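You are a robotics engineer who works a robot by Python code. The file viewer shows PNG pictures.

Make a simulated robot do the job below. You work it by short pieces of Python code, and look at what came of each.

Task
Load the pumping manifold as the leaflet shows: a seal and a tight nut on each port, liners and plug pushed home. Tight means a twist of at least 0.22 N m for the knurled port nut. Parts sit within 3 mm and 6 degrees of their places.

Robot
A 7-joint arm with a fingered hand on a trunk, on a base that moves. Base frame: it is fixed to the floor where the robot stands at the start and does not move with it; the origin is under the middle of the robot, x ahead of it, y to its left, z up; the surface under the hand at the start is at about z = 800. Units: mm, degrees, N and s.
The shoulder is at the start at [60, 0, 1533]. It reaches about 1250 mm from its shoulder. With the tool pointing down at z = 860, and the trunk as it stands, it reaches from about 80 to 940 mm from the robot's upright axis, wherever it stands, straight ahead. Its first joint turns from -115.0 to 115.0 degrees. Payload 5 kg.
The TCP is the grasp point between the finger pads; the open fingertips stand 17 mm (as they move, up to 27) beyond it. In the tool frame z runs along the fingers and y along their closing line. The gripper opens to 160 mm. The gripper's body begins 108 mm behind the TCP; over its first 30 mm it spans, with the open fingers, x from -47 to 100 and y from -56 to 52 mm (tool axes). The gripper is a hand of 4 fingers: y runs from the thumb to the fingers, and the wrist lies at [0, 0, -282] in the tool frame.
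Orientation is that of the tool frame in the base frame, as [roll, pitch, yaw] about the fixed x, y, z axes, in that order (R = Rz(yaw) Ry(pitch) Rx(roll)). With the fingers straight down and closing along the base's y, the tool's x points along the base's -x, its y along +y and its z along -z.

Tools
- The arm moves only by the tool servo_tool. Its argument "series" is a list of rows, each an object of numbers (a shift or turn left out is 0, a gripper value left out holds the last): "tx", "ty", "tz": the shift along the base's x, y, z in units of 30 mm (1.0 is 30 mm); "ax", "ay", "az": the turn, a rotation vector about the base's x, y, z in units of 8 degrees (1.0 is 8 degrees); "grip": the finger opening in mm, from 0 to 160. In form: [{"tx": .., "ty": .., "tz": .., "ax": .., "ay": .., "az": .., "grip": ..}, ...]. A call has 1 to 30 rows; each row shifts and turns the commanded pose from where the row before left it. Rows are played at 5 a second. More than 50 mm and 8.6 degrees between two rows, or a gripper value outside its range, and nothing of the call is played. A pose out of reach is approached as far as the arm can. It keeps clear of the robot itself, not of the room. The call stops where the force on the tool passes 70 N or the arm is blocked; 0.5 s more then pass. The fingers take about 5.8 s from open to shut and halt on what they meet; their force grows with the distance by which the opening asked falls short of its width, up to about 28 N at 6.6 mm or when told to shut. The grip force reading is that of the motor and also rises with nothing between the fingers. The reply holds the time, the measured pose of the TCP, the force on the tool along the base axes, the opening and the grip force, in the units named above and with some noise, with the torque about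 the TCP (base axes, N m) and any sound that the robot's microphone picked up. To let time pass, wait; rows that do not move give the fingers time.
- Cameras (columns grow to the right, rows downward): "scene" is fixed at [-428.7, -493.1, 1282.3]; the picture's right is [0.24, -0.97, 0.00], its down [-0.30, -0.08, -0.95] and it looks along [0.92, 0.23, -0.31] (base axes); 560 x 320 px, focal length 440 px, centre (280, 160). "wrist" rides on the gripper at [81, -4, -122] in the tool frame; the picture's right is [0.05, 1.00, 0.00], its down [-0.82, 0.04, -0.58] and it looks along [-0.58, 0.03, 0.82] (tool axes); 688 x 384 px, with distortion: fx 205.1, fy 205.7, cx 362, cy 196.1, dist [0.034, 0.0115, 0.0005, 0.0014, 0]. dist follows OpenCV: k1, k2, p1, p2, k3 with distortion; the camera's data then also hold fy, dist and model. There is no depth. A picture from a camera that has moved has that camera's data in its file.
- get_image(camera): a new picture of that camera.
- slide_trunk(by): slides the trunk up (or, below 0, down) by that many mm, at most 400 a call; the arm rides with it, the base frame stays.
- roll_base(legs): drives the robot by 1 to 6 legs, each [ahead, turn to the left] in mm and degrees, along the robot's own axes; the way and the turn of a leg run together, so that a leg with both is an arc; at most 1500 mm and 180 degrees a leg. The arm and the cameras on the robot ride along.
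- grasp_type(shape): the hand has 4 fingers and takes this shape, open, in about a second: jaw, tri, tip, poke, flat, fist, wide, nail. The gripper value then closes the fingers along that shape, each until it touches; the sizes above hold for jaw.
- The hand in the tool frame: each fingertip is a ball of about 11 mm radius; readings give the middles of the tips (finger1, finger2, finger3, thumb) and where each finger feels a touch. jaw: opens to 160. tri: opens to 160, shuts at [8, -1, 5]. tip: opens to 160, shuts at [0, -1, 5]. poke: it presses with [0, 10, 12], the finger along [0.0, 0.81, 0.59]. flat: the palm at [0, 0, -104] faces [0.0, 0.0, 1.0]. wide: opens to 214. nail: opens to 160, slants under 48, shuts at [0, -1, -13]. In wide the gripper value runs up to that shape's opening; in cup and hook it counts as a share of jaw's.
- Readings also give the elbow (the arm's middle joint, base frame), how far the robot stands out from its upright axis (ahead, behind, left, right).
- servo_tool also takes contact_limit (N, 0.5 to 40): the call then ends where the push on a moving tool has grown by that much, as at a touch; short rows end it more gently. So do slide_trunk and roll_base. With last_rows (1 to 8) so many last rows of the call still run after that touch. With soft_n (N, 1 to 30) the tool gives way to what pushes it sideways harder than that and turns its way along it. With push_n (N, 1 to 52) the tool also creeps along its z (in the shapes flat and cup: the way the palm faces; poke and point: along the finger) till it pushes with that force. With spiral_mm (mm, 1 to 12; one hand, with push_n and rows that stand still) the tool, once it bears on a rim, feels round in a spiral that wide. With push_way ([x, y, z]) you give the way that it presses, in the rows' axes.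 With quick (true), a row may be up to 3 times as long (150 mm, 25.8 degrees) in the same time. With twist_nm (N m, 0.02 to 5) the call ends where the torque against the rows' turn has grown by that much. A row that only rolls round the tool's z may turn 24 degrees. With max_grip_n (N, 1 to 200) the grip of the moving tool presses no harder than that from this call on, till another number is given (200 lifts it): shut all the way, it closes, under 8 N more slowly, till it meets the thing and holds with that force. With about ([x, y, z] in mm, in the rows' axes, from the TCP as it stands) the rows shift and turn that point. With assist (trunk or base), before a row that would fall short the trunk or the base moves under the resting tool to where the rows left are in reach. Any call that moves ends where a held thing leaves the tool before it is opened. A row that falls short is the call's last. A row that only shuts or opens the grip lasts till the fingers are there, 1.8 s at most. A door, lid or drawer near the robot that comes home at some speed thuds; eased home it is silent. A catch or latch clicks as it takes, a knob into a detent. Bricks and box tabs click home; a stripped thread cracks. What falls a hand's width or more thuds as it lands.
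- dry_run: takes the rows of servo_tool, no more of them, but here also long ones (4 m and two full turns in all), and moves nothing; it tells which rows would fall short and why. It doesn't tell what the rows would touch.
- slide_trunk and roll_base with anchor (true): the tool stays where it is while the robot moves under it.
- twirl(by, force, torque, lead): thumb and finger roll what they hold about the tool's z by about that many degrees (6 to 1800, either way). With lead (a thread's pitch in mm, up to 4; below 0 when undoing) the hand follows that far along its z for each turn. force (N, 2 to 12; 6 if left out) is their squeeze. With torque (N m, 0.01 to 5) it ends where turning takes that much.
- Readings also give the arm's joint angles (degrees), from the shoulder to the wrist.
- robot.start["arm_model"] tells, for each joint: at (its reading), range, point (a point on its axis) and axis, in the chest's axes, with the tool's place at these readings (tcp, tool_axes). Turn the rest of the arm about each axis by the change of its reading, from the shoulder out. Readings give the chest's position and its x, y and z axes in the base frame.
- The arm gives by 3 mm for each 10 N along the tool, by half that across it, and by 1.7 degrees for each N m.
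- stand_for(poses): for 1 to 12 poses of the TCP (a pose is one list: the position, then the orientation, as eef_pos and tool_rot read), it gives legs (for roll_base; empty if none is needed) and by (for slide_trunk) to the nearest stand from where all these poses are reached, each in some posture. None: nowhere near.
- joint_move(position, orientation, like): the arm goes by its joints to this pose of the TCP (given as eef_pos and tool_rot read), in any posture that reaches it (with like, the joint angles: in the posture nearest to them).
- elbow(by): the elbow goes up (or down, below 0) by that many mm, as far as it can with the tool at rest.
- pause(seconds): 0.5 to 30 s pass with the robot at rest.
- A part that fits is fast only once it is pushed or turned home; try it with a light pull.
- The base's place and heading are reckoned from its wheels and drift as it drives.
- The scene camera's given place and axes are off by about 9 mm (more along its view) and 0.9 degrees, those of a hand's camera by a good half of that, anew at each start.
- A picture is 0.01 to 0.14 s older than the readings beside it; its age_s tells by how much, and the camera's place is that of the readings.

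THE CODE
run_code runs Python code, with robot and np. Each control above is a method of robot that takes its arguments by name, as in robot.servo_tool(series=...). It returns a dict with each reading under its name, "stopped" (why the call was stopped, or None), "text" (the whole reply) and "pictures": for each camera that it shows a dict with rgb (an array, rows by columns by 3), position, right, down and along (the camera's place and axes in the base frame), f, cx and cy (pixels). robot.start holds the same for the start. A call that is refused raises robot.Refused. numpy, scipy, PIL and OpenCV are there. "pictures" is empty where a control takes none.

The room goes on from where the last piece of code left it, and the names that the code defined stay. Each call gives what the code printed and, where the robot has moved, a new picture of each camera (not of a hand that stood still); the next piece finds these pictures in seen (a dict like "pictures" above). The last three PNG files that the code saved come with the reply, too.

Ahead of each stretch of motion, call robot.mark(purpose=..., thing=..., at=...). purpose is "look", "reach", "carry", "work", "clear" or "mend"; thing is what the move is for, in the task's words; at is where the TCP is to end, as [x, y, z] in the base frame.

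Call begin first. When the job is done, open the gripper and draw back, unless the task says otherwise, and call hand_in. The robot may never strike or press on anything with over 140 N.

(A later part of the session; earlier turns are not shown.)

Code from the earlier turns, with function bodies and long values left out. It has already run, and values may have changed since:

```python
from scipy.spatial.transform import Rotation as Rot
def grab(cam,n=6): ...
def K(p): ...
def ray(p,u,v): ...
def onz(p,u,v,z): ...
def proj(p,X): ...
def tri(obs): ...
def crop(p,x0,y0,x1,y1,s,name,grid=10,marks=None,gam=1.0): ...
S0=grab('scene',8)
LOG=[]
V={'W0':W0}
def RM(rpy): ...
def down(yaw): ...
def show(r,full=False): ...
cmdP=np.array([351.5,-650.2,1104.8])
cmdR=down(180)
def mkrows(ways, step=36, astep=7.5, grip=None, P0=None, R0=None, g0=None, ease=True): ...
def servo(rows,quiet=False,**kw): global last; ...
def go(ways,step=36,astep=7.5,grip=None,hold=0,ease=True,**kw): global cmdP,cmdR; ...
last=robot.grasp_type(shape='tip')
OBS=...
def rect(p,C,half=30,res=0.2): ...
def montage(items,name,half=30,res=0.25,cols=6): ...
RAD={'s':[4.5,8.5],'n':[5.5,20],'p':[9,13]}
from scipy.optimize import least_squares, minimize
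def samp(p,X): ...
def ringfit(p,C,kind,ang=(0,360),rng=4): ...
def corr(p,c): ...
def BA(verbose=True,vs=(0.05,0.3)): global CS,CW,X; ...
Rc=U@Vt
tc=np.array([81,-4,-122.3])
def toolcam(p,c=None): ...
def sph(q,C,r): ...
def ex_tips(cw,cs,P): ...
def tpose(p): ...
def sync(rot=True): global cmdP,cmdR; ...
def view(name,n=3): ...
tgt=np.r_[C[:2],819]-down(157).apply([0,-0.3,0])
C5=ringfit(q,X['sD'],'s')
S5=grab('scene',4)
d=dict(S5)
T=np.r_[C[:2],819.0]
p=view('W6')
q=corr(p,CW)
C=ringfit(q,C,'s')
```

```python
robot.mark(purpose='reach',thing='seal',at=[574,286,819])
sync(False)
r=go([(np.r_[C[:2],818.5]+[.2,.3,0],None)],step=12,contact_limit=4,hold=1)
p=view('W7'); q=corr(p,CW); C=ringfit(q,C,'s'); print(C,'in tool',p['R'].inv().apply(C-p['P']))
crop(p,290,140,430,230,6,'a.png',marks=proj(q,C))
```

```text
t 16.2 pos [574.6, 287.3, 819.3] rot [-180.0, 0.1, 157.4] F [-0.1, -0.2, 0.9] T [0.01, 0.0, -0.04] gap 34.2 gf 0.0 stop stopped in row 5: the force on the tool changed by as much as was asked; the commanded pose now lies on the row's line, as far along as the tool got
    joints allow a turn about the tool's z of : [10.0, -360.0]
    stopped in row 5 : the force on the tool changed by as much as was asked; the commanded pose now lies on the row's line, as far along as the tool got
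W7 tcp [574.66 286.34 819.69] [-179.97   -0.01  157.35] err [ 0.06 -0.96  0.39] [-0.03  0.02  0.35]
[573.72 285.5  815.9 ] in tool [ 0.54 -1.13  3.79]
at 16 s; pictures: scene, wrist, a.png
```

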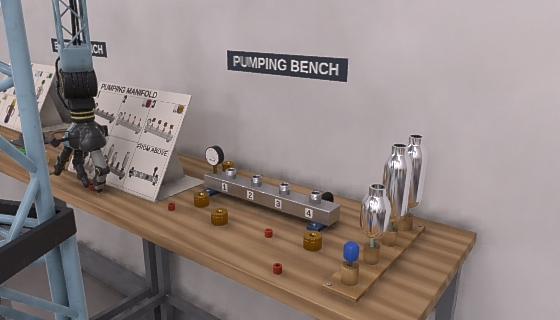

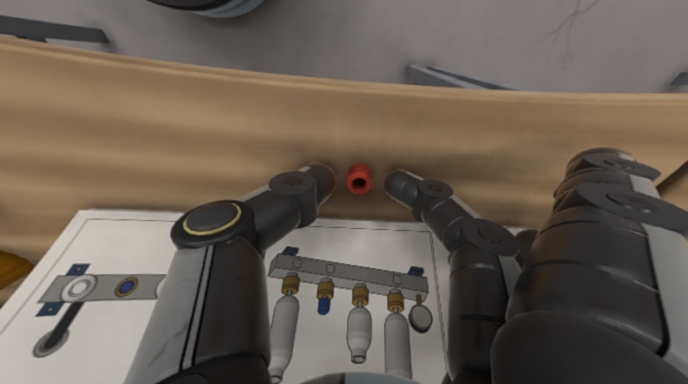

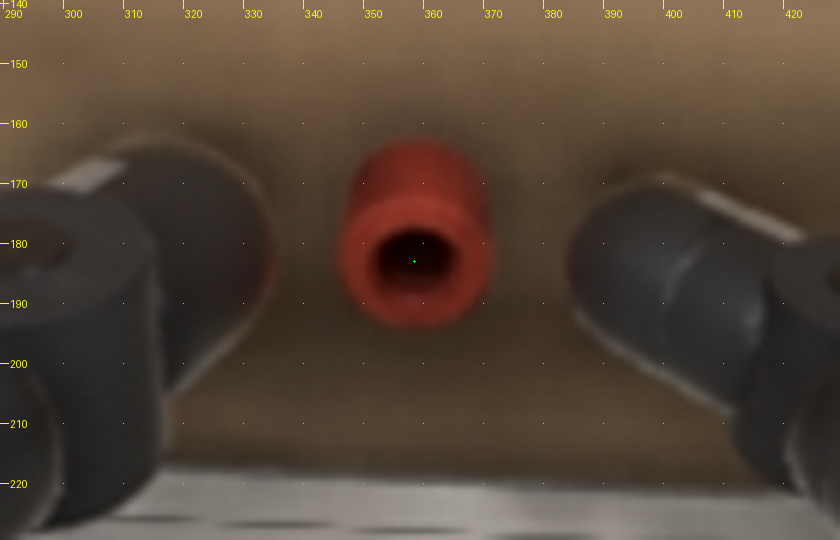

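```python
r=servo([dict(grip=0),dict(grip=0)],max_grip_n=5); print(r['fingertips'])
p=view('W8'); crop(p,290,140,430,230,6,'a.png')
```

```text
t 18.1 pos [574.6, 287.2, 819.6] rot [-179.9, 0.1, 157.4] F [-0.2, -0.8, 1.2] T [-0.04, 0.03, 0.0] gap 14.1 gf 4.3 stop None
    mean force : [-0.15, -0.23, 0.43]
    touch : [None, [1.3, 6.9, 6.1], None, [-1.2, -12.1, 7.8]]
    joints allow a turn about the tool's z of : [10.0, -360.0]
[[29.7, 107.5, -1.9], [0.1, 15.1, 5.9], [-30.0, 107.8, -2.1], [0.6, -20.8, 3.4]]
W8 tcp [574.63 286.26 819.89] [-179.93   -0.    157.35] err [ 0.03 -1.04  0.59] [-0.07  0.03  0.35]
at 18 s; pictures: scene, wrist, a.png
```

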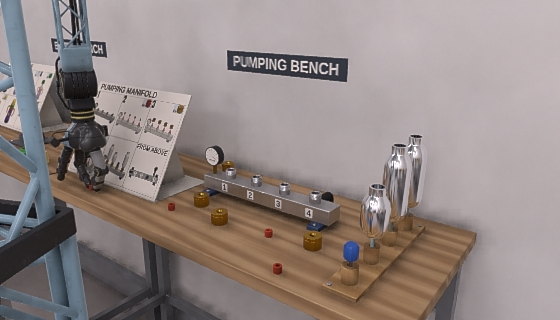

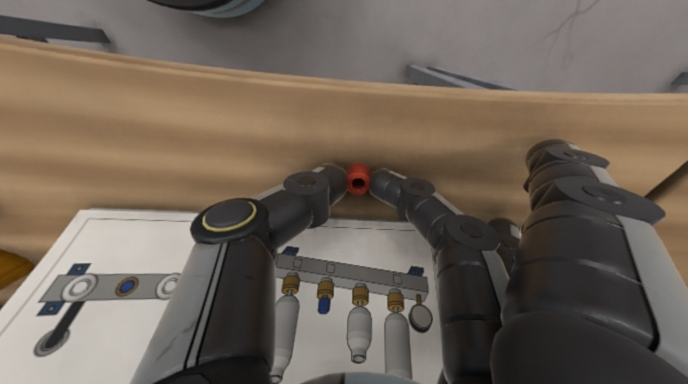

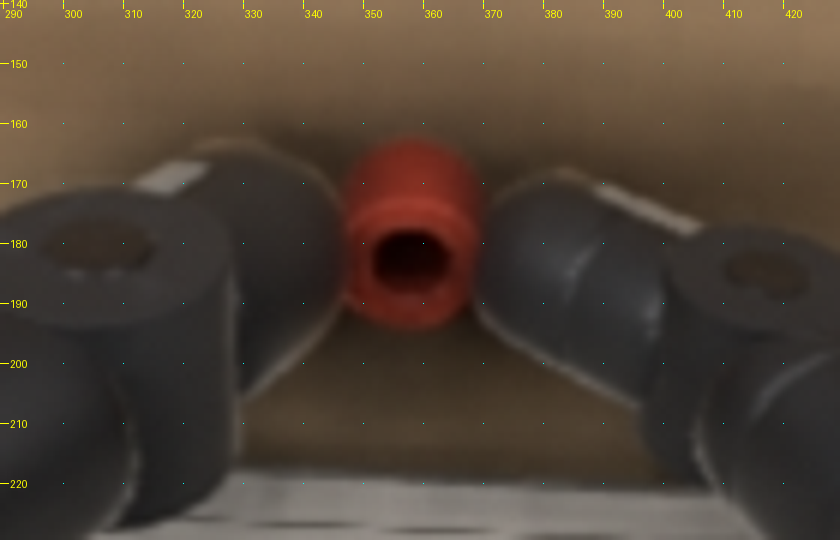

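```python
SC=corr(S0,CS); Wc=lambda n: corr(V[n],CW)
lv=(X['p1']-X['p4']); lv/=np.linalg.norm(lv); nv=np.array([lv[1],-lv[0],0]); print(lv,np.degrees(np.arctan2(lv[1],lv[0])))
def bench(P): d=np.array(P)-X['p1']; return np.array([d@nv,d@lv,P[2]])
g,e=tri([(SC,211.5,156),(Wc('W2'),415,241)]); print('gauge face',g,e,bench(g))
for uv in [(205,155),(218,157),(212,147.2),(223.5,155)]:
    o,d=ray(SC,*uv); t=((g-o)@nv)/(d@nv); print(bench(o+t*d))
for k in X: print(k,bench(X[k]))
lc=X['leafc']
for uv in [(191,95),(204,181),(184,175)]:
    o,d=ray(SC,*uv); t=((lc-o)@lv)/(d@lv); print('leaf',bench(o+t*d))
for uv in [(178,153),(270,176.5),(450,225),(476,233.3)]: print('back',bench(onz(SC,*uv,801)))
print('wall foot',bench(onz(Wc('W0'),345,121,80)),bench(onz(Wc('W0'),125,2,80)),bench(onz(Wc('W0'),350,113,0)),bench(onz(Wc('W1'),178,136,80)))
print('scene seal',onz(SC,91.5,184,815.9),onz(SC,91.5,184,817.5))
```

```text
[0.39 0.92 0.  ] 67.24270996091428
gauge face [656.   -45.6  901.72] [0.2, 0.2] [ -8.06  61.5  901.72]
[ -8.06  87.17 899.51]
[ -8.06  36.99 903.47]
[ -8.06  58.49 927.42]
[ -8.06  16.14 913.21]
sA [-233.28 -332.77  815.83]
sB [-128.29 -229.77  815.85]
sC [-165.92   53.01  815.89]
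sD [-204.12  263.24  815.87]
nA [-109.12 -333.35  828.89]
nB [-143.87  -93.66  828.89]
nC [-97.09  15.69 828.88]
nD [138.35 140.1  828.88]
p1 [  0.     0.   873.99]
p2 [  0.01 -90.   873.99]
p3 [   0.01 -179.99  873.98]
p4 [   0.   -269.98  873.97]
screw1 [-220.75 -440.55  810.92]
foot [ -39.88 -294.86  813.52]
leafc [-165.49  121.28  805.58]
plug [-191.39 -463.02  882.57]
short [-102.78 -467.43  968.81]
tall1 [ -13.73 -469.87 1029.4 ]
tall2 [  76.3  -469.66 1029.41]
screw2 [ 110.86 -489.25  810.9 ]
foot1 [-38.88  50.38 813.51]
leaf [ -17.12  121.28 1065.27]
leaf [ 15.86 121.28 806.81]
leaf [-58.62 121.28 846.96]
back [169.48 410.33 801.  ]
back [178.11   0.83 801.  ]
back [ 175.51 -541.98  801.  ]
back [ 168.42 -602.33  801.  ]
wall foot [ 201.78 -595.92   80.  ] [  192.91 -1529.81    80.  ] [ 171.84 -584.53    0.  ] [  199.41 -1236.09    80.  ]
scene seal [574.97 285.79 815.9 ] [571.43 283.02 817.5 ]
at 18 s; pictures: none, as the robot has not moved
```

```python
B0=X['p1'].copy()
def B(n,l,z): P=B0+nv*n+lv*l; P[2]=z; return P
robot.mark(purpose='carry',thing='seal',at=[640,-105,888])
sync()
r=go([(cmdP+[-2,-3,30],None),(B(-215,200,900),down(180)),(B(-175,40,935),down(215)),(B(-90,0,945),down(238)),(B(0,0,940),down(247.2))],hold=1)
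print(r['joint angles'],r['fingertips'])
p=view('P1a'); q=corr(p,CW); crop(p,290,110,430,220,7,'a.png',marks=proj(q,X['p1']))
```

```text
t 22.4 pos [639.7, -105.6, 940.1] rot [179.9, 0.1, -113.0] F [0.7, 0.5, 0.0] T [0.02, 0.04, 0.0] gap 13.3 gf 4.7 stop None
    touch : [None, [0.2, 7.9, 6.1], None, [-1.3, -9.1, 4.3]]
    joints allow a turn about the tool's z of : [40.0, -360.0]
[-11.5, 73.7, -26.0, 103.1, 79.7, 25.4, 128.3] [[29.8, 99.5, 2.3], [-0.5, 16.8, 5.5], [-29.8, 100.9, 2.2], [0.7, -20.2, 4.0]]
P1a tcp [ 638.96 -105.48  940.32] [ 179.95    0.01 -113.14] err [-0.68 -0.05  0.32] [ 0.03  0.04 -0.34]
at 22 s; pictures: scene, wrist, a.png
```

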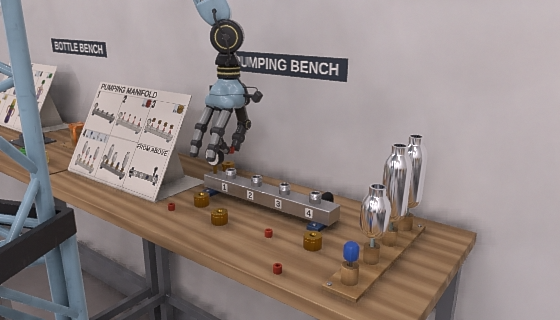

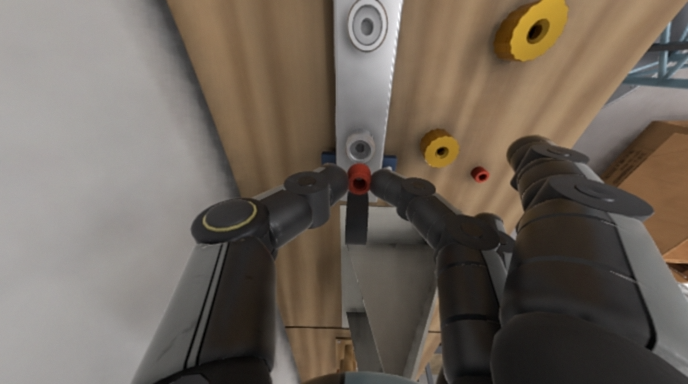

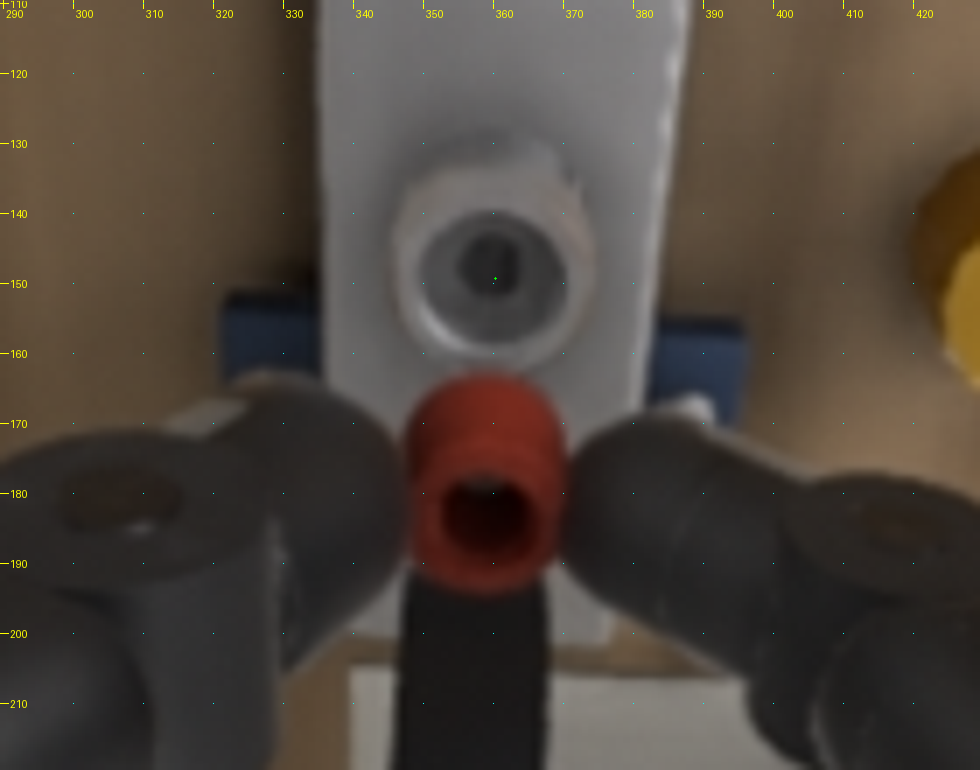

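```python
def addobs(n,ks,name='b.png'):
    q=corr(V[n],CW); it=[]
    for k in ks:
        C=ringfit(q,X[k],k[0]); OBS[k][n]=tuple(proj(q,C)[0]); print(k,C-X[k]); it.append((k,q,C,RAD[k[0]]))
    montage(it,name,res=0.15,cols=3)
RAD={'s':[5,8.75],'n':[6,20],'p':[10,13]}
addobs('P1a',['p1','p2','nB','nC','sC'])
BA(False)
q=Wc('P1a')
for z in (868,866,864): print(z,onz(q,359.6,147.2,z)-X['p1'])
def circ(C,r,ax=(0,0,1),n=48):
    ax=np.array(ax,float); ax/=np.linalg.norm(ax); a=np.cross([0,1,0],ax); a/=np.linalg.norm(a); b=np.cross(ax,a); t=np.linspace(0,2*np.pi,n,endpoint=False)
    return np.array(C)+r*(np.outer(np.cos(t),a)+np.outer(np.sin(t),b))
def sealpose(p,zt=3.3,h=15,name='a.png'):
    q=toolcam(p); top=ringfit(q,np.array([0,-1.,zt]),'s')
    th=np.radians(np.linspace(-65,65,40)); E=np.stack([np.cos(th),np.sin(th),0*th],-1)
    def sc(d):
        c=np.r_[d,zt+h]; return -((samp(q,c+E*8.0)-samp(q,c+E*9.5))@np.array([1,-1.5,0])).mean()
    s=minimize(sc,top[:2],method='Nelder-Mead',options=dict(initial_simplex=top[:2]+np.array([[0,0],[.5,0],[0,.5]])))
    bot=np.r_[s.x,zt+h]; print('seal top',top,'bottom',bot)
    crop(p,320,140,400,210,10,name,marks=np.r_[proj(q,circ(top,8.75)),proj(q,circ(bot,8.75)),proj(q,circ(top,4.7))])
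    return top,bot
top,bot=sealpose(V['W7'],name='c.png'); top,bot=sealpose(V['P1a'])
```

```text
p1 [0.02 0.16 0.  ]
p2 [0.9  0.81 0.  ]
nB [0.31 1.   0.  ]
nC [0.84 1.28 0.  ]
sC [0.25 1.19 0.  ]
CW [ 0.04  0.1  -0.69  0.93  1.47  4.38 -0.32 -0.55 -0.01] sd [0.13 0.05 0.06 0.54 0.64 0.83 0.34 0.44 0.17] CS [ 0.19  0.64 -0.35  3.71 12.55  5.44] cost 47.90123752768996
sA [ 295.46 -321.44  816.01]
sB [ 432.36 -267.1   816.03]
sC [507.28   8.39 816.07]
sD [553.79 217.32 816.05]
nA [ 409.91 -370.1   828.95]
nB [ 470.75 -135.49  828.95]
nC [556.67 -52.55 828.94]
nD [821.95 -29.22 828.94]
p1 [ 639.88 -105.13  873.81]
p2 [ 605.2  -188.06  873.81]
p3 [ 570.48 -271.    873.8 ]
p4 [ 535.74 -353.94  873.78]
screw1 [ 265.23 -425.71  811.03]
foot [ 488.76 -361.37  813.56]
leafc [534.14  71.18 805.79]
plug [ 283.65 -457.9   882.74]
short [ 363.77 -496.37  968.93]
tall1 [ 445.07 -533.16 1029.46]
tall2 [ 528.16 -567.85 1029.48]
screw2 [ 552.32 -599.13  811.01]
foot1 [623.63 -43.26 813.54]
868 [ 0.31 -0.34 -5.81]
866 [ 0.61  0.41 -7.81]
864 [ 0.91  1.17 -9.81]
seal top [ 1.04 -1.02  3.3 ] bottom [ 0.52 -0.83 18.3 ]
seal top [ 0.8  -0.58  3.3 ] bottom [ 0.51 -0.98 18.3 ]
at 22 s; pictures: b.png, c.png, a.png
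```

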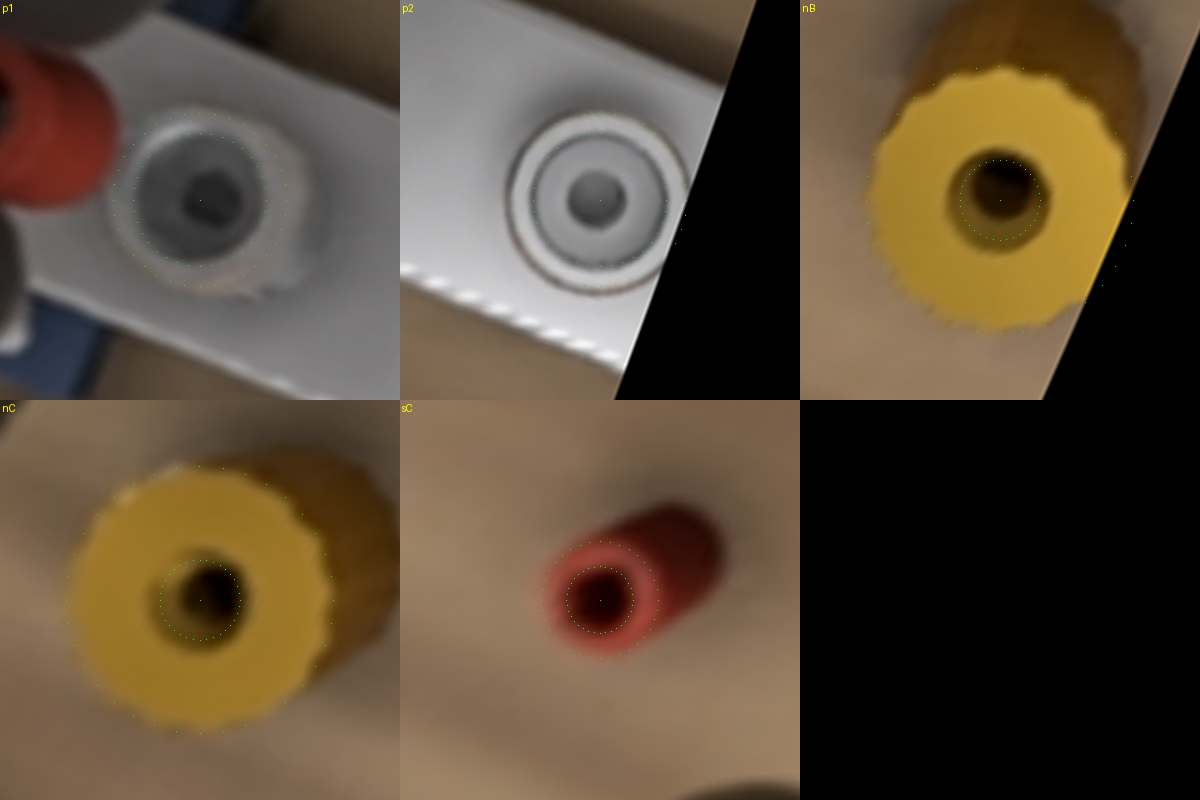

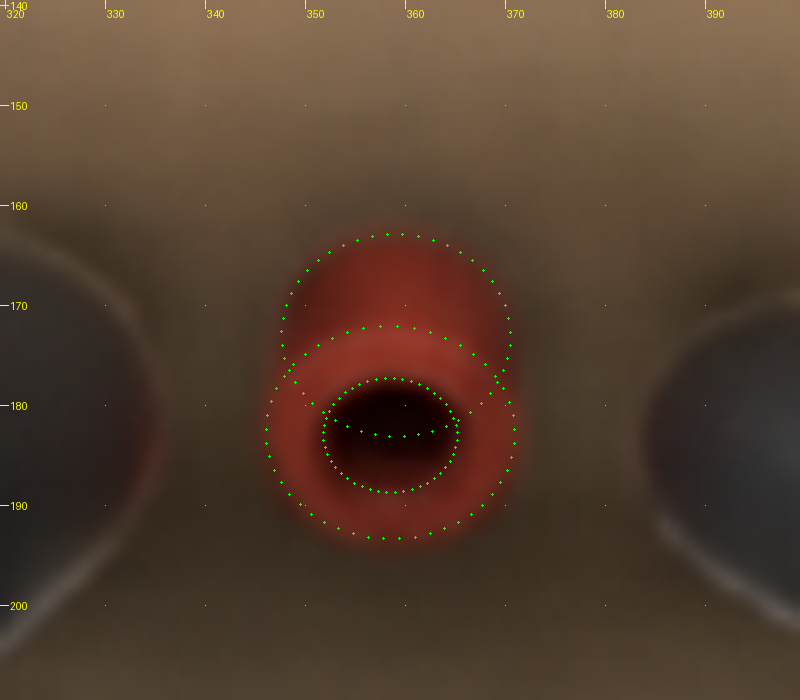

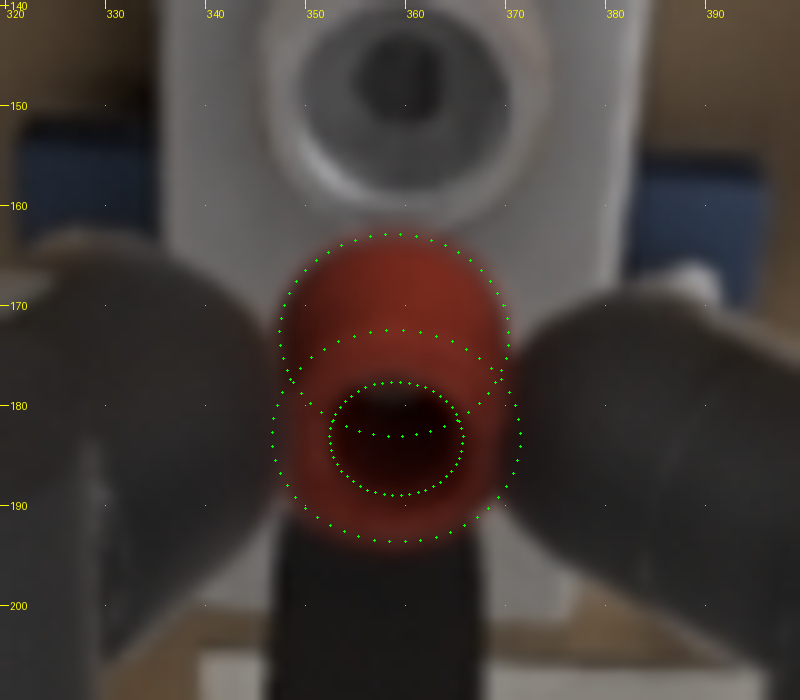

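```python
P,R=sync(False); cmdR=R; Rt=down(247)
T=X['p1']-Rt.apply([0.7,-0.85,0]); T[2]=896
r=go([(T,Rt)],step=15,hold=1)
p=view('P1b'); q=corr(p,CW); top,bot=sealpose(p,h=14,name='b.png')
print('seal bottom - port',p['P']+p['R'].apply(bot)-X['p1']); print(r['fingertips'])
crop(p,320,135,400,205,12,'a.png',marks=np.r_[proj(q,circ(X['p1'],10)),proj(q,circ(X['p1'],13.3))])
```

```text
t 23.7 pos [639.6, -104.2, 894.6] rot [179.9, 0.1, -112.6] F [-0.9, -0.6, 0.1] T [-0.04, 0.03, -0.01] gap 13.9 gf 4.8 stop None
    touch : [None, [0.5, 7.9, 6.5], None, [0.1, -9.3, 4.1]]
    joints allow a turn about the tool's z of : [40.0, -360.0]
P1b tcp [ 641.55 -103.76  894.56] [ 179.99   -0.03 -112.65] err [ 2.18  0.39 -1.44] [-0.02  0.02  0.35]
seal top [ 0.79 -0.25  3.3 ] bottom [ 0.99 -0.93 17.3 ]
seal bottom - port [2.14 0.09 3.45]
[[29.8, 99.5, 2.3], [-0.5, 16.8, 5.5], [-29.8, 100.9, 2.2], [0.7, -20.2, 4.0]]
at 24 s; pictures: scene, wrist, b.png, a.png
```

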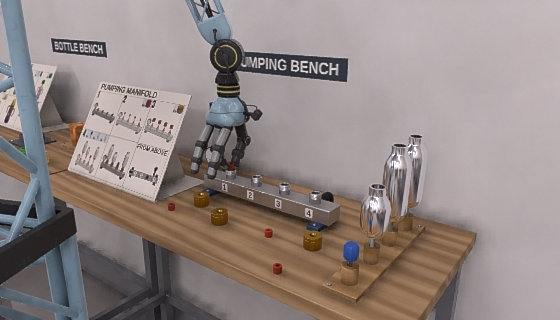

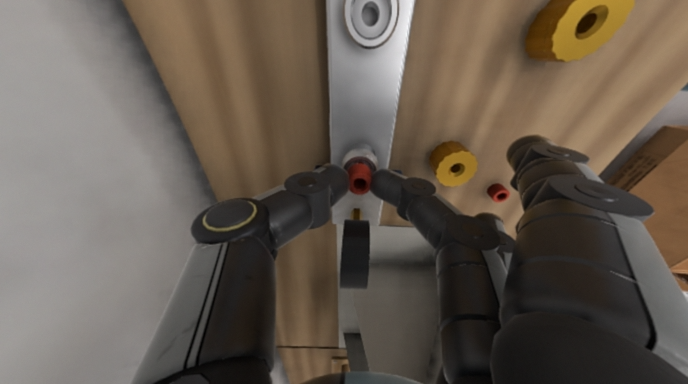

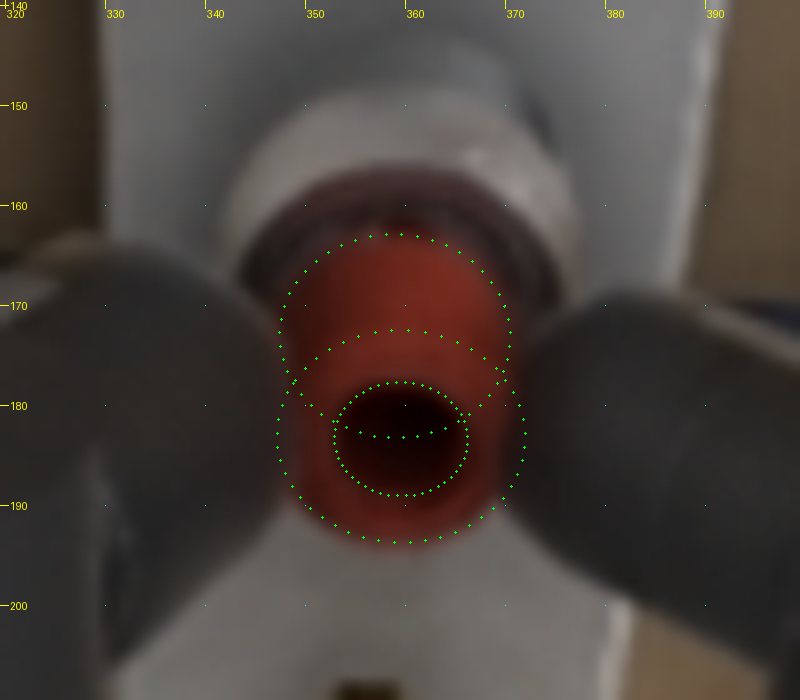

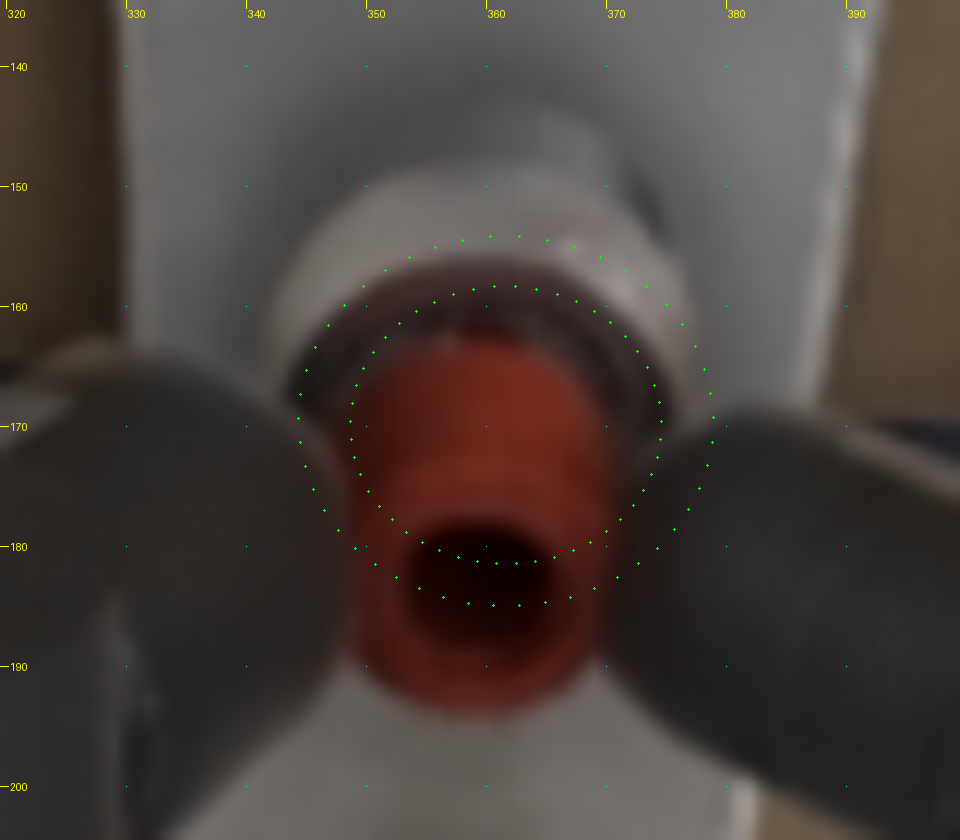

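```python
r=go([(cmdP+[0,0,-11],None)],step=2.5,contact_limit=3,ease=False)
p=view('P1c'); crop(p,320,135,400,205,10,'a.png')
```

```text
t 25.1 pos [639.5, -104.2, 889.3] rot [179.9, 0.0, -112.6] F [-0.4, 1.0, 0.6] T [0.01, 0.05, 0.0] gap 14.9 gf 5.0 stop stopped in row 5: the force on the tool changed by as much as was asked; the commanded pose now lies on the row's line, as far along as the tool got
    touch : [None, [0.6, 7.6, 7.5], None, [-1.6, -9.1, 3.8]]
    joints allow a turn about the tool's z of : [40.0, -360.0]
    stopped in row 5 : the force on the tool changed by as much as was asked; the commanded pose now lies on the row's line, as far along as the tool got
P1c tcp [ 640.13 -105.53  888.11] [ 179.87   -0.   -112.72] err [ 0.63 -1.33 -1.19] [0.05 0.12 0.28]
at 25 s; pictures: scene, wrist, a.png
```

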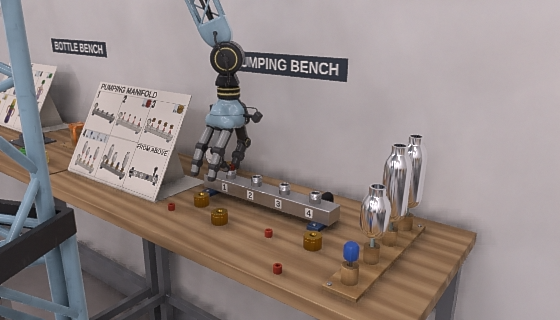

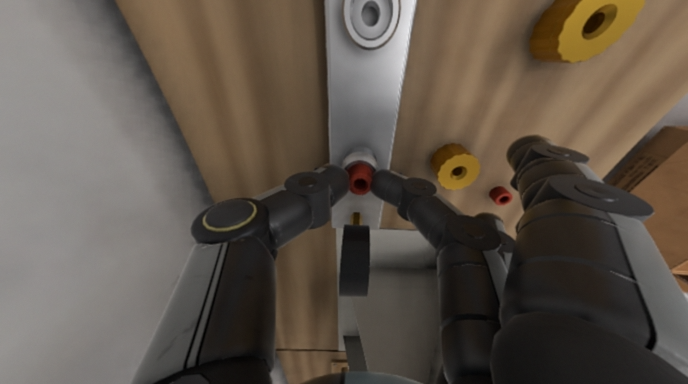

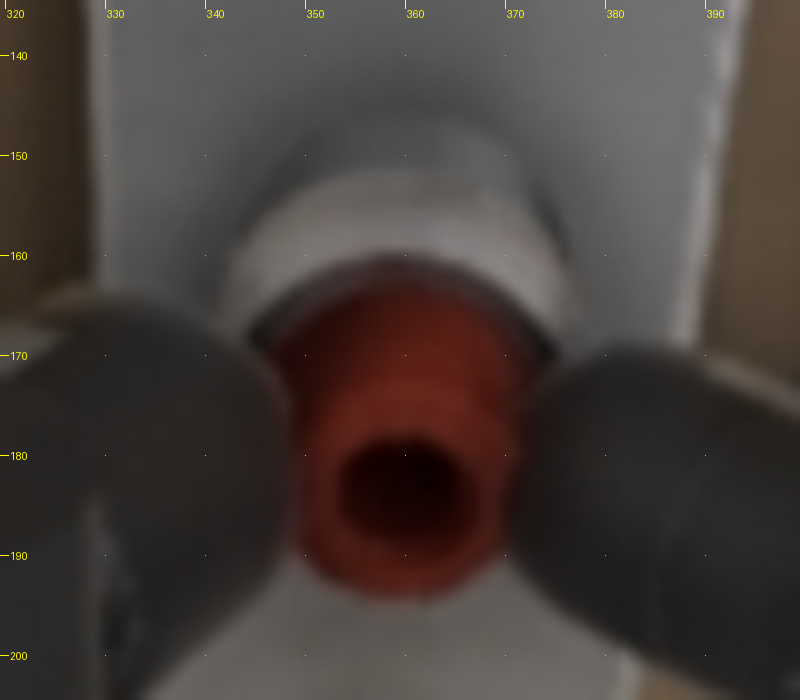

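```python
robot.mark(purpose='clear',thing='seal',at=[640,-105,915])
cmdP=np.r_[T[:2],888.7]; cmdR=down(247.3)
r=servo([dict(grip=34)])
p=view('P1d'); crop(p,320,135,400,205,10,'a.png')
r=go([(cmdP+[0,0,24],None)],step=20)
p=view('P1e'); crop(p,320,125,400,195,10,'b.png'); s=grab('scene',4); crop(s,200,140,270,195,12,'c.png')
```

```text
t 26.7 pos [639.7, -104.1, 889.1] rot [179.9, 0.1, -112.6] F [0.5, -0.3, -1.0] T [0.02, 0.01, -0.02] gap 33.7 gf 0.0 stop None
    mean force : [-0.12, 0.23, 0.22]
    joints allow a turn about the tool's z of : [40.0, -360.0]
P1d tcp [ 640.28 -105.43  887.82] [ 179.89    0.01 -112.71] err [ 0.9  -1.29 -0.88] [ 0.05  0.1  -0.01]
t 27.8 pos [640.0, -104.5, 913.8] rot [179.9, 0.1, -112.6] F [-0.5, 0.8, -0.6] T [0.01, -0.01, 0.01] gap 33.7 gf 0.0 stop None
    joints allow a turn about the tool's z of : [40.0, -360.0]
P1e tcp [ 641.17 -104.57  912.11] [ 179.99    0.01 -112.63] err [ 1.79 -0.42 -0.59] [0.01 0.   0.07]
at 28 s; pictures: scene, wrist, a.png, b.png, c.png
```

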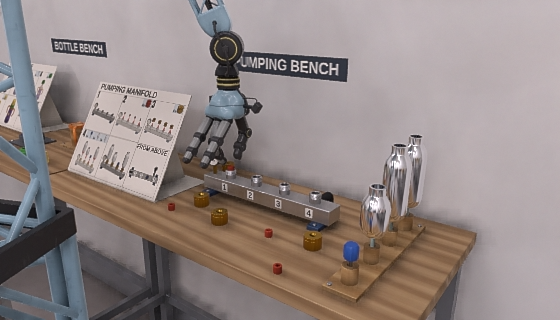

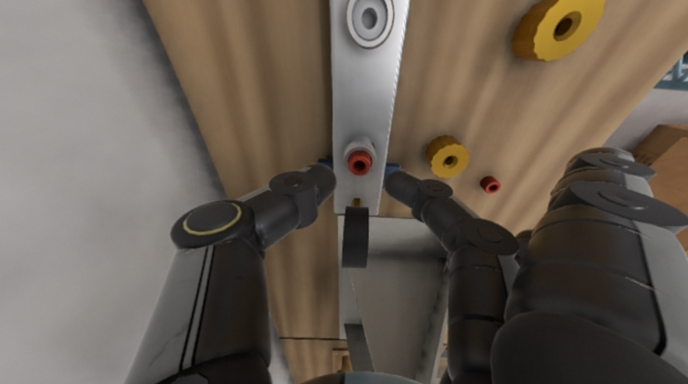

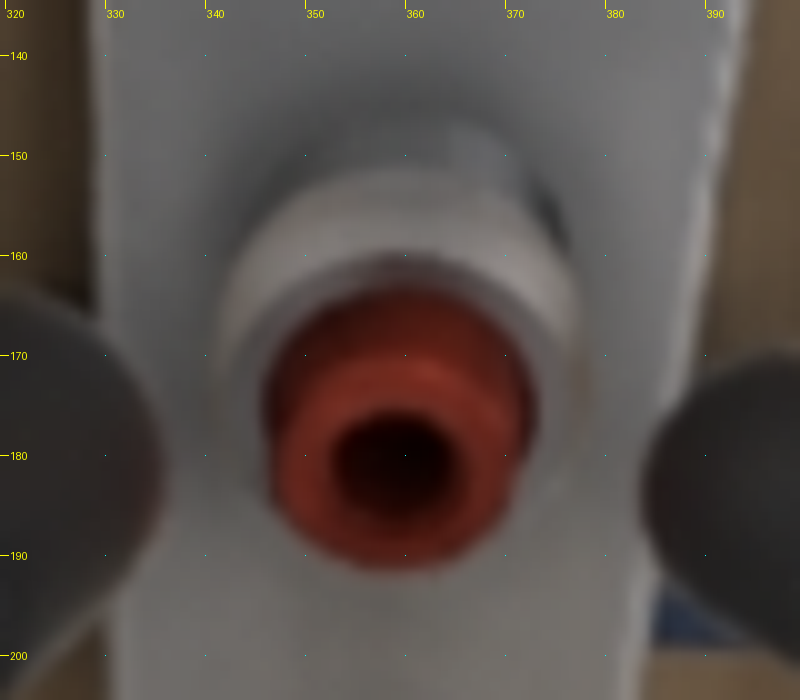

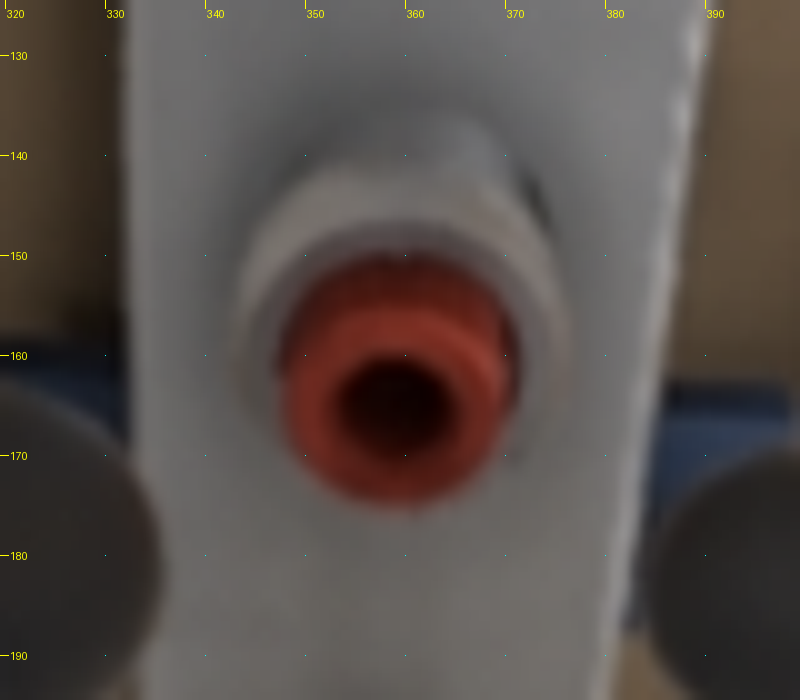

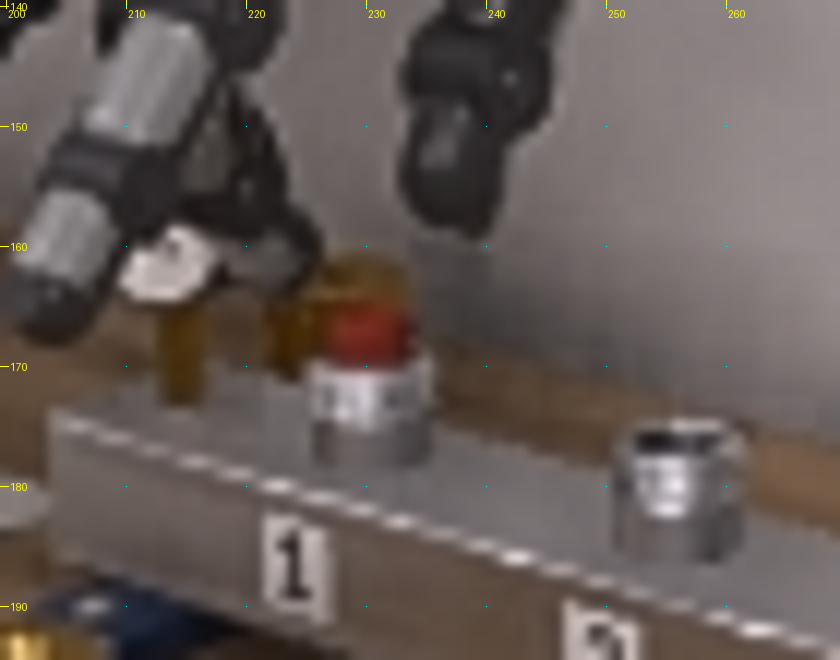

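```python
def intool(p,kind,ztop,guess=(0,0),rng=5):
    # ring centre in the tool frame, top face at base height ztop (height taken from the commanded pose)
    q=toolcam(p); zz=0.5*p['cmdP'][2]+0.25*p['P'][2]+0.25*p['eef'][2]
    C=ringfit(q,np.array([guess[0],guess[1],zz-ztop]),kind,rng=rng); return q,C
def isred(q,C):
    c=samp(q,circ(C,6.8)); return ((c[:,0]>1.8*c[:,1]).mean())
robot.mark(purpose='reach',thing='seal',at=[507,8,819])
T=np.r_[X['sC'][:2],846]
r=go([(B(-110,25,895),None),(T+[3,-3,12],None),(T,None)],hold=1)
p=view('C1'); q,C=intool(p,'s',816); print(C,isred(q,C)); crop(p,290,130,430,220,6,'a.png',marks=proj(q,circ(C,8.75)))
```

```text
t 29.9 pos [506.6, 9.1, 845.9] rot [179.9, 0.0, -112.6] F [-0.2, -0.4, 0.2] T [-0.02, -0.02, 0.01] gap 33.8 gf 0.0 stop None
    joints allow a turn about the tool's z of : [130.0, -120.0]
C1 tcp [506.63   8.52 846.24] [ 179.97   -0.05 -112.67] err [-0.65  0.13  0.24] [-0.03  0.05  0.03]
[ 1.04 -0.6  30.03] 1.0
at 30 s; pictures: scene, wrist, a.png
```

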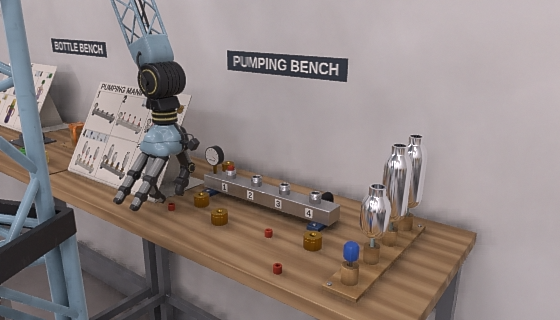

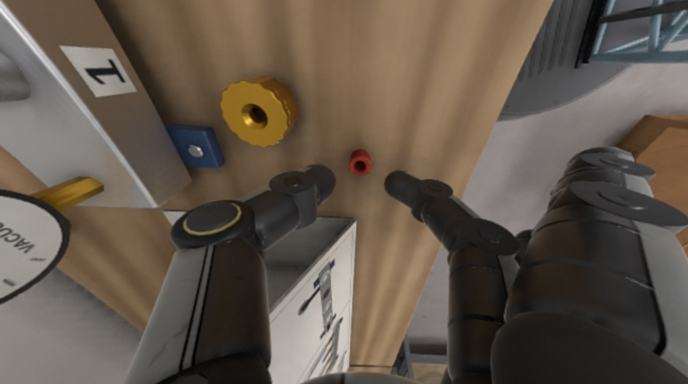

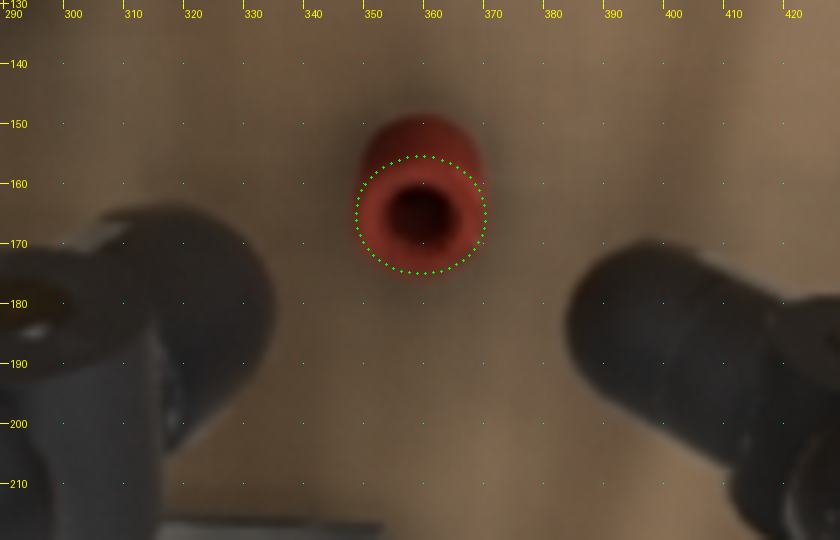

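```python
def pickseal(name,C):
    d=cmdR.apply([C[0]-0.8,C[1]+0.8,0]); T=cmdP+d; T[2]=819.6
    go([(T,None)],step=12)
    p=view(name); q,C=intool(p,'s',816); red=isred(q,C); print(C,red)
    if red<0.8 or abs(C[0]-0.8)>1.8: crop(p,290,130,430,220,6,'a.png'); return False
    r=servo([dict(grip=0),dict(grip=0)],max_grip_n=5)
    return 11<r['finger_gap']<19
def rimfit(p,name='a.png'):
    q=toolcam(p); zz=0.5*p['cmdP'][2]+0.25*p['P'][2]+0.25*p['eef'][2]-873.8
    th=np.radians(np.linspace(-72,72,50)); E=np.stack([np.cos(th),np.sin(th),0*th],-1)
    def sc(d):
        c=np.r_[d,zz]; return -np.log(samp(q,c+E*13.2).mean(1)/samp(q,c+E*12.0).mean(1)).mean()
    g=np.arange(-3,3.1,.5); b=min(((sc(np.array([x,y])),x,y) for x in g for y in g)); b=np.array(b[1:])
    s=minimize(sc,b,method='Nelder-Mead',options=dict(initial_simplex=b+np.array([[0,0],[.3,0],[0,.3]])))
    C=np.r_[s.x,zz]; print('rim',C,s.fun); crop(p,320,135,400,205,10,name,marks=proj(q,circ(C,12.6))); return C
rimfit(V['P1b'])
if pickseal('C2',C):
    robot.mark(purpose='carry',thing='seal',at=[605,-188,889])
    T=X['p2']-cmdR.apply([0.9,-0.85,0]); T[2]=896
    r=go([(cmdP+[0,0,40],None),(B(-110,10,900),None),(T+[-8,8,20],None),(T,None)],step=32,hold=1)
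    p=view('P2b'); top,bot=sealpose(p,h=14,name='b.png'); Cr=rimfit(p)
```

```text
rim [ 0.55 -0.7  21.49] -0.6300141063143702
t 31.0 pos [509.5, 6.9, 821.5] rot [180.0, 0.1, -112.7] F [-0.2, -0.3, -0.5] T [0.01, -0.01, -0.02] gap 33.8 gf 0.1 stop None
    joints allow a turn about the tool's z of : [130.0, -110.0]
C2 tcp [510.22   6.51 820.67] [ 179.9    -0.03 -112.68] err [ 3.22 -1.73  1.07] [0.02 0.1  0.02]
[1.18 1.81 4.34] 1.0
t 32.9 pos [509.3, 6.7, 821.6] rot [-180.0, 0.0, -112.6] F [1.2, -0.1, -0.4] T [-0.01, -0.01, -0.02] gap 11.1 gf 5.1 stop None
    mean force : [0.27, -0.06, -0.01]
    touch : [None, [0.5, 7.9, 6.9], None, [-0.2, -8.8, 5.0]]
    joints allow a turn about the tool's z of : [130.0, -110.0]
t 35.7 pos [605.4, -186.6, 897.2] rot [179.9, 0.0, -112.6] F [-0.1, -0.6, -0.4] T [-0.01, -0.04, 0.01] gap 11.1 gf 5.1 stop None
    touch : [None, [0.6, 8.3, 6.1], None, [0.1, -9.0, 4.9]]
    joints allow a turn about the tool's z of : [50.0, -360.0]
P2b tcp [ 607.43 -187.39  895.72] [ 179.97    0.08 -112.59] err [ 2.67 -0.49 -0.28] [ 0.09 -0.    0.11]
seal top [ 1.39 -0.37  3.3 ] bottom [ 1.82  0.14 17.3 ]
rim [ 1.33  0.7  22.43] -0.444025676160439
at 36 s; pictures: scene, wrist, b.png, a.png
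```

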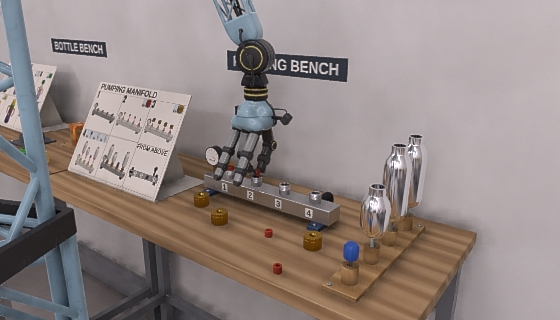

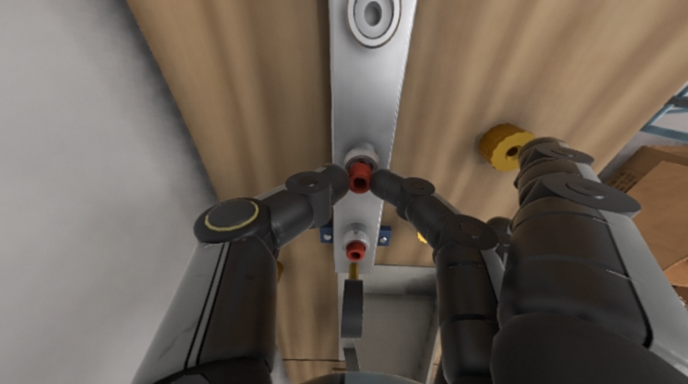

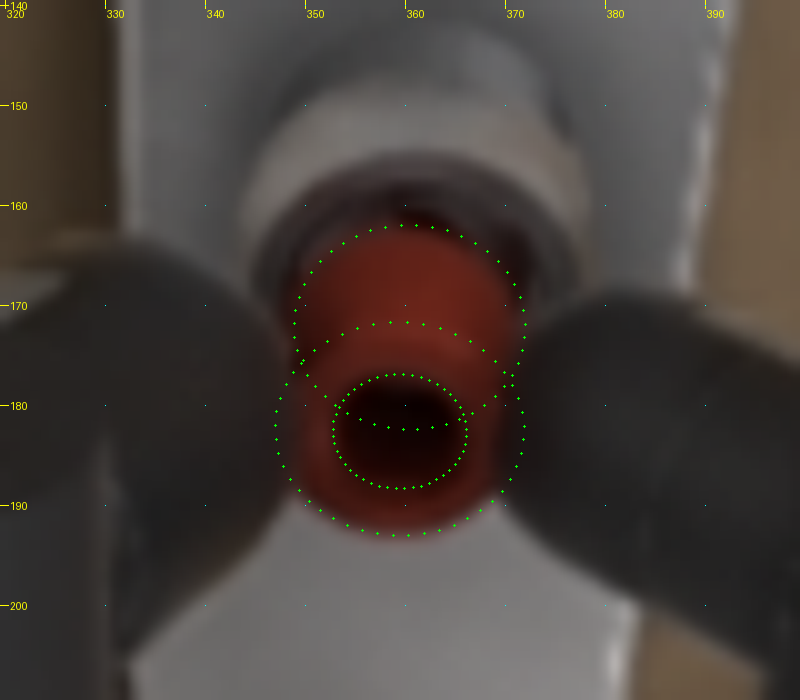

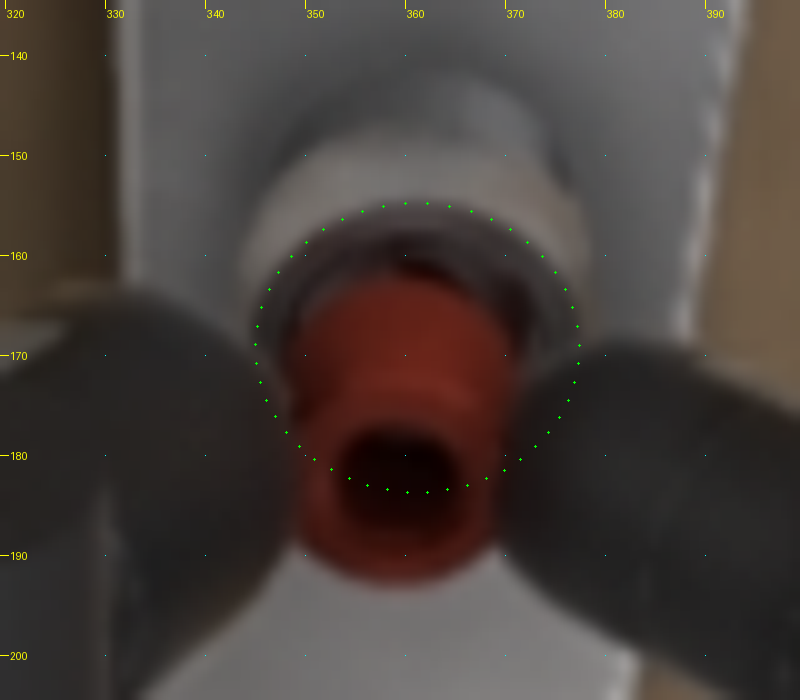

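```python
def setseal(name,d):
    global cmdP,cmdR
    R0=cmdR; T=cmdP+cmdR.apply([d[0],d[1],0])
    r=go([(T+[0,0,-2.5],None),(T+[0,0,-11],None)],step=2.5,contact_limit=3,ease=False)
    cmdP=np.r_[T[:2],r['eef_pos'][2]]; cmdR=R0
    p=view(name); crop(p,320,135,400,205,10,'a.png')
setseal('P2c',(0,0.7))
```

```text
t 37.2 pos [605.1, -186.4, 889.0] rot [179.9, 0.0, -112.6] F [0.5, -0.3, -0.5] T [0.03, 0.01, 0.01] gap 11.2 gf 4.5 stop stopped in row 5: the force on the tool changed by as much as was asked; the commanded pose now lies on the row's line, as far along as the tool got
    touch : [None, [0.1, 7.9, 8.1], None, [-0.1, -9.0, 5.2]]
    joints allow a turn about the tool's z of : [50.0, -360.0]
    stopped in row 5 : the force on the tool changed by as much as was asked; the commanded pose now lies on the row's line, as far along as the tool got
P2c tcp [ 605.05 -186.68  889.48] [ 179.9    -0.02 -112.69] err [ 0.93 -0.05  0.48] [0.02 0.1  0.01]
at 37 s; pictures: scene, wrist, a.png
```

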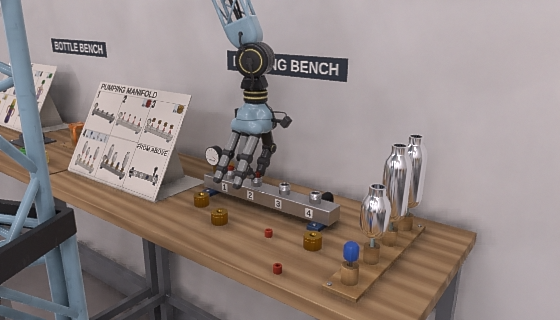

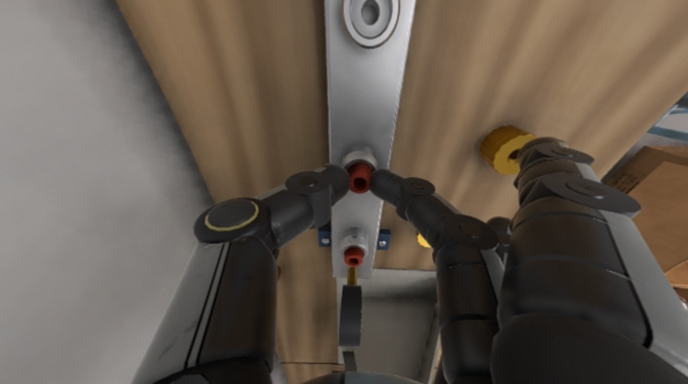

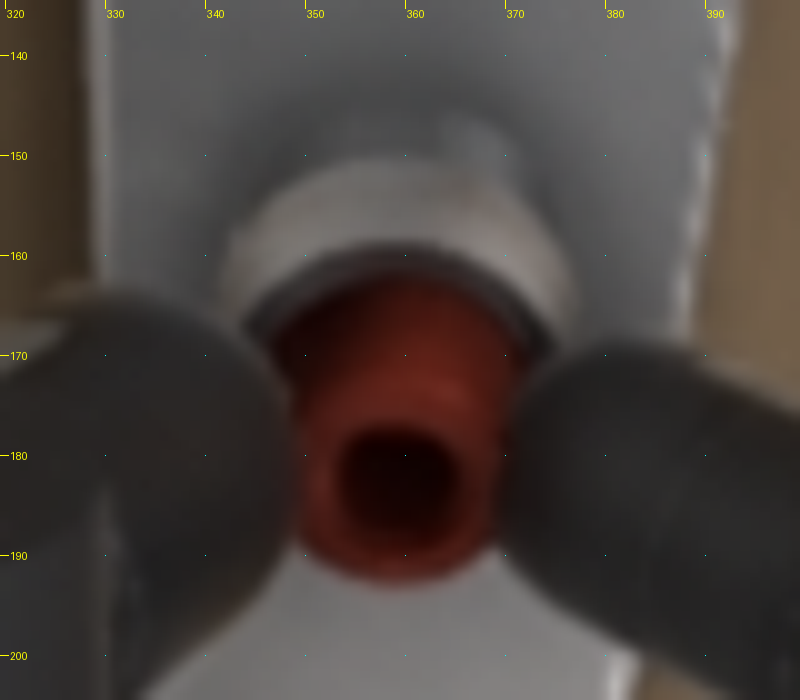

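```python
robot.mark(purpose='clear',thing='seal',at=[605,-187,912])
r=servo([dict(grip=34)])
p=view('P2d'); crop(p,320,135,400,205,8,'b.png')
robot.mark(purpose='reach',thing='seal',at=[432,-267,819])
T=np.r_[X['sB'][:2],842]
r=go([(cmdP+[0,0,24],None),(B(-85,-170,905),None),(T+[3,2,14],None),(T,None)],hold=1)
p=view('B1'); q,C=intool(p,'s',816); print(C,isred(q,C)); crop(p,290,130,430,220,6,'a.png',marks=proj(q,circ(C,8.75)))
```

```text
t 39.0 pos [605.3, -186.4, 888.7] rot [-180.0, 0.0, -112.6] F [0.0, 0.4, -0.4] T [-0.06, 0.04, -0.01] gap 33.8 gf 0.0 stop None
    mean force : [0.19, 0.28, 0.32]
    joints allow a turn about the tool's z of : [50.0, -360.0]
P2d tcp [ 605.2  -186.79  889.09] [ 179.93   -0.01 -112.69] err [ 1.08 -0.16  0.09] [0.02 0.07 0.01]
t 41.2 pos [432.1, -267.0, 842.3] rot [-179.9, 0.1, -112.7] F [-0.7, 0.0, -0.3] T [-0.01, 0.0, 0.0] gap 33.8 gf 0.0 stop None
    joints allow a turn about the tool's z of : [160.0, -130.0]
B1 tcp [ 433.34 -267.81  841.55] [ 179.89    0.03 -112.75] err [ 0.99 -0.71 -0.45] [ 0.07  0.09 -0.05]
[-0.35  0.21 25.96] 1.0
at 41 s; pictures: scene, wrist, b.png, a.png
```

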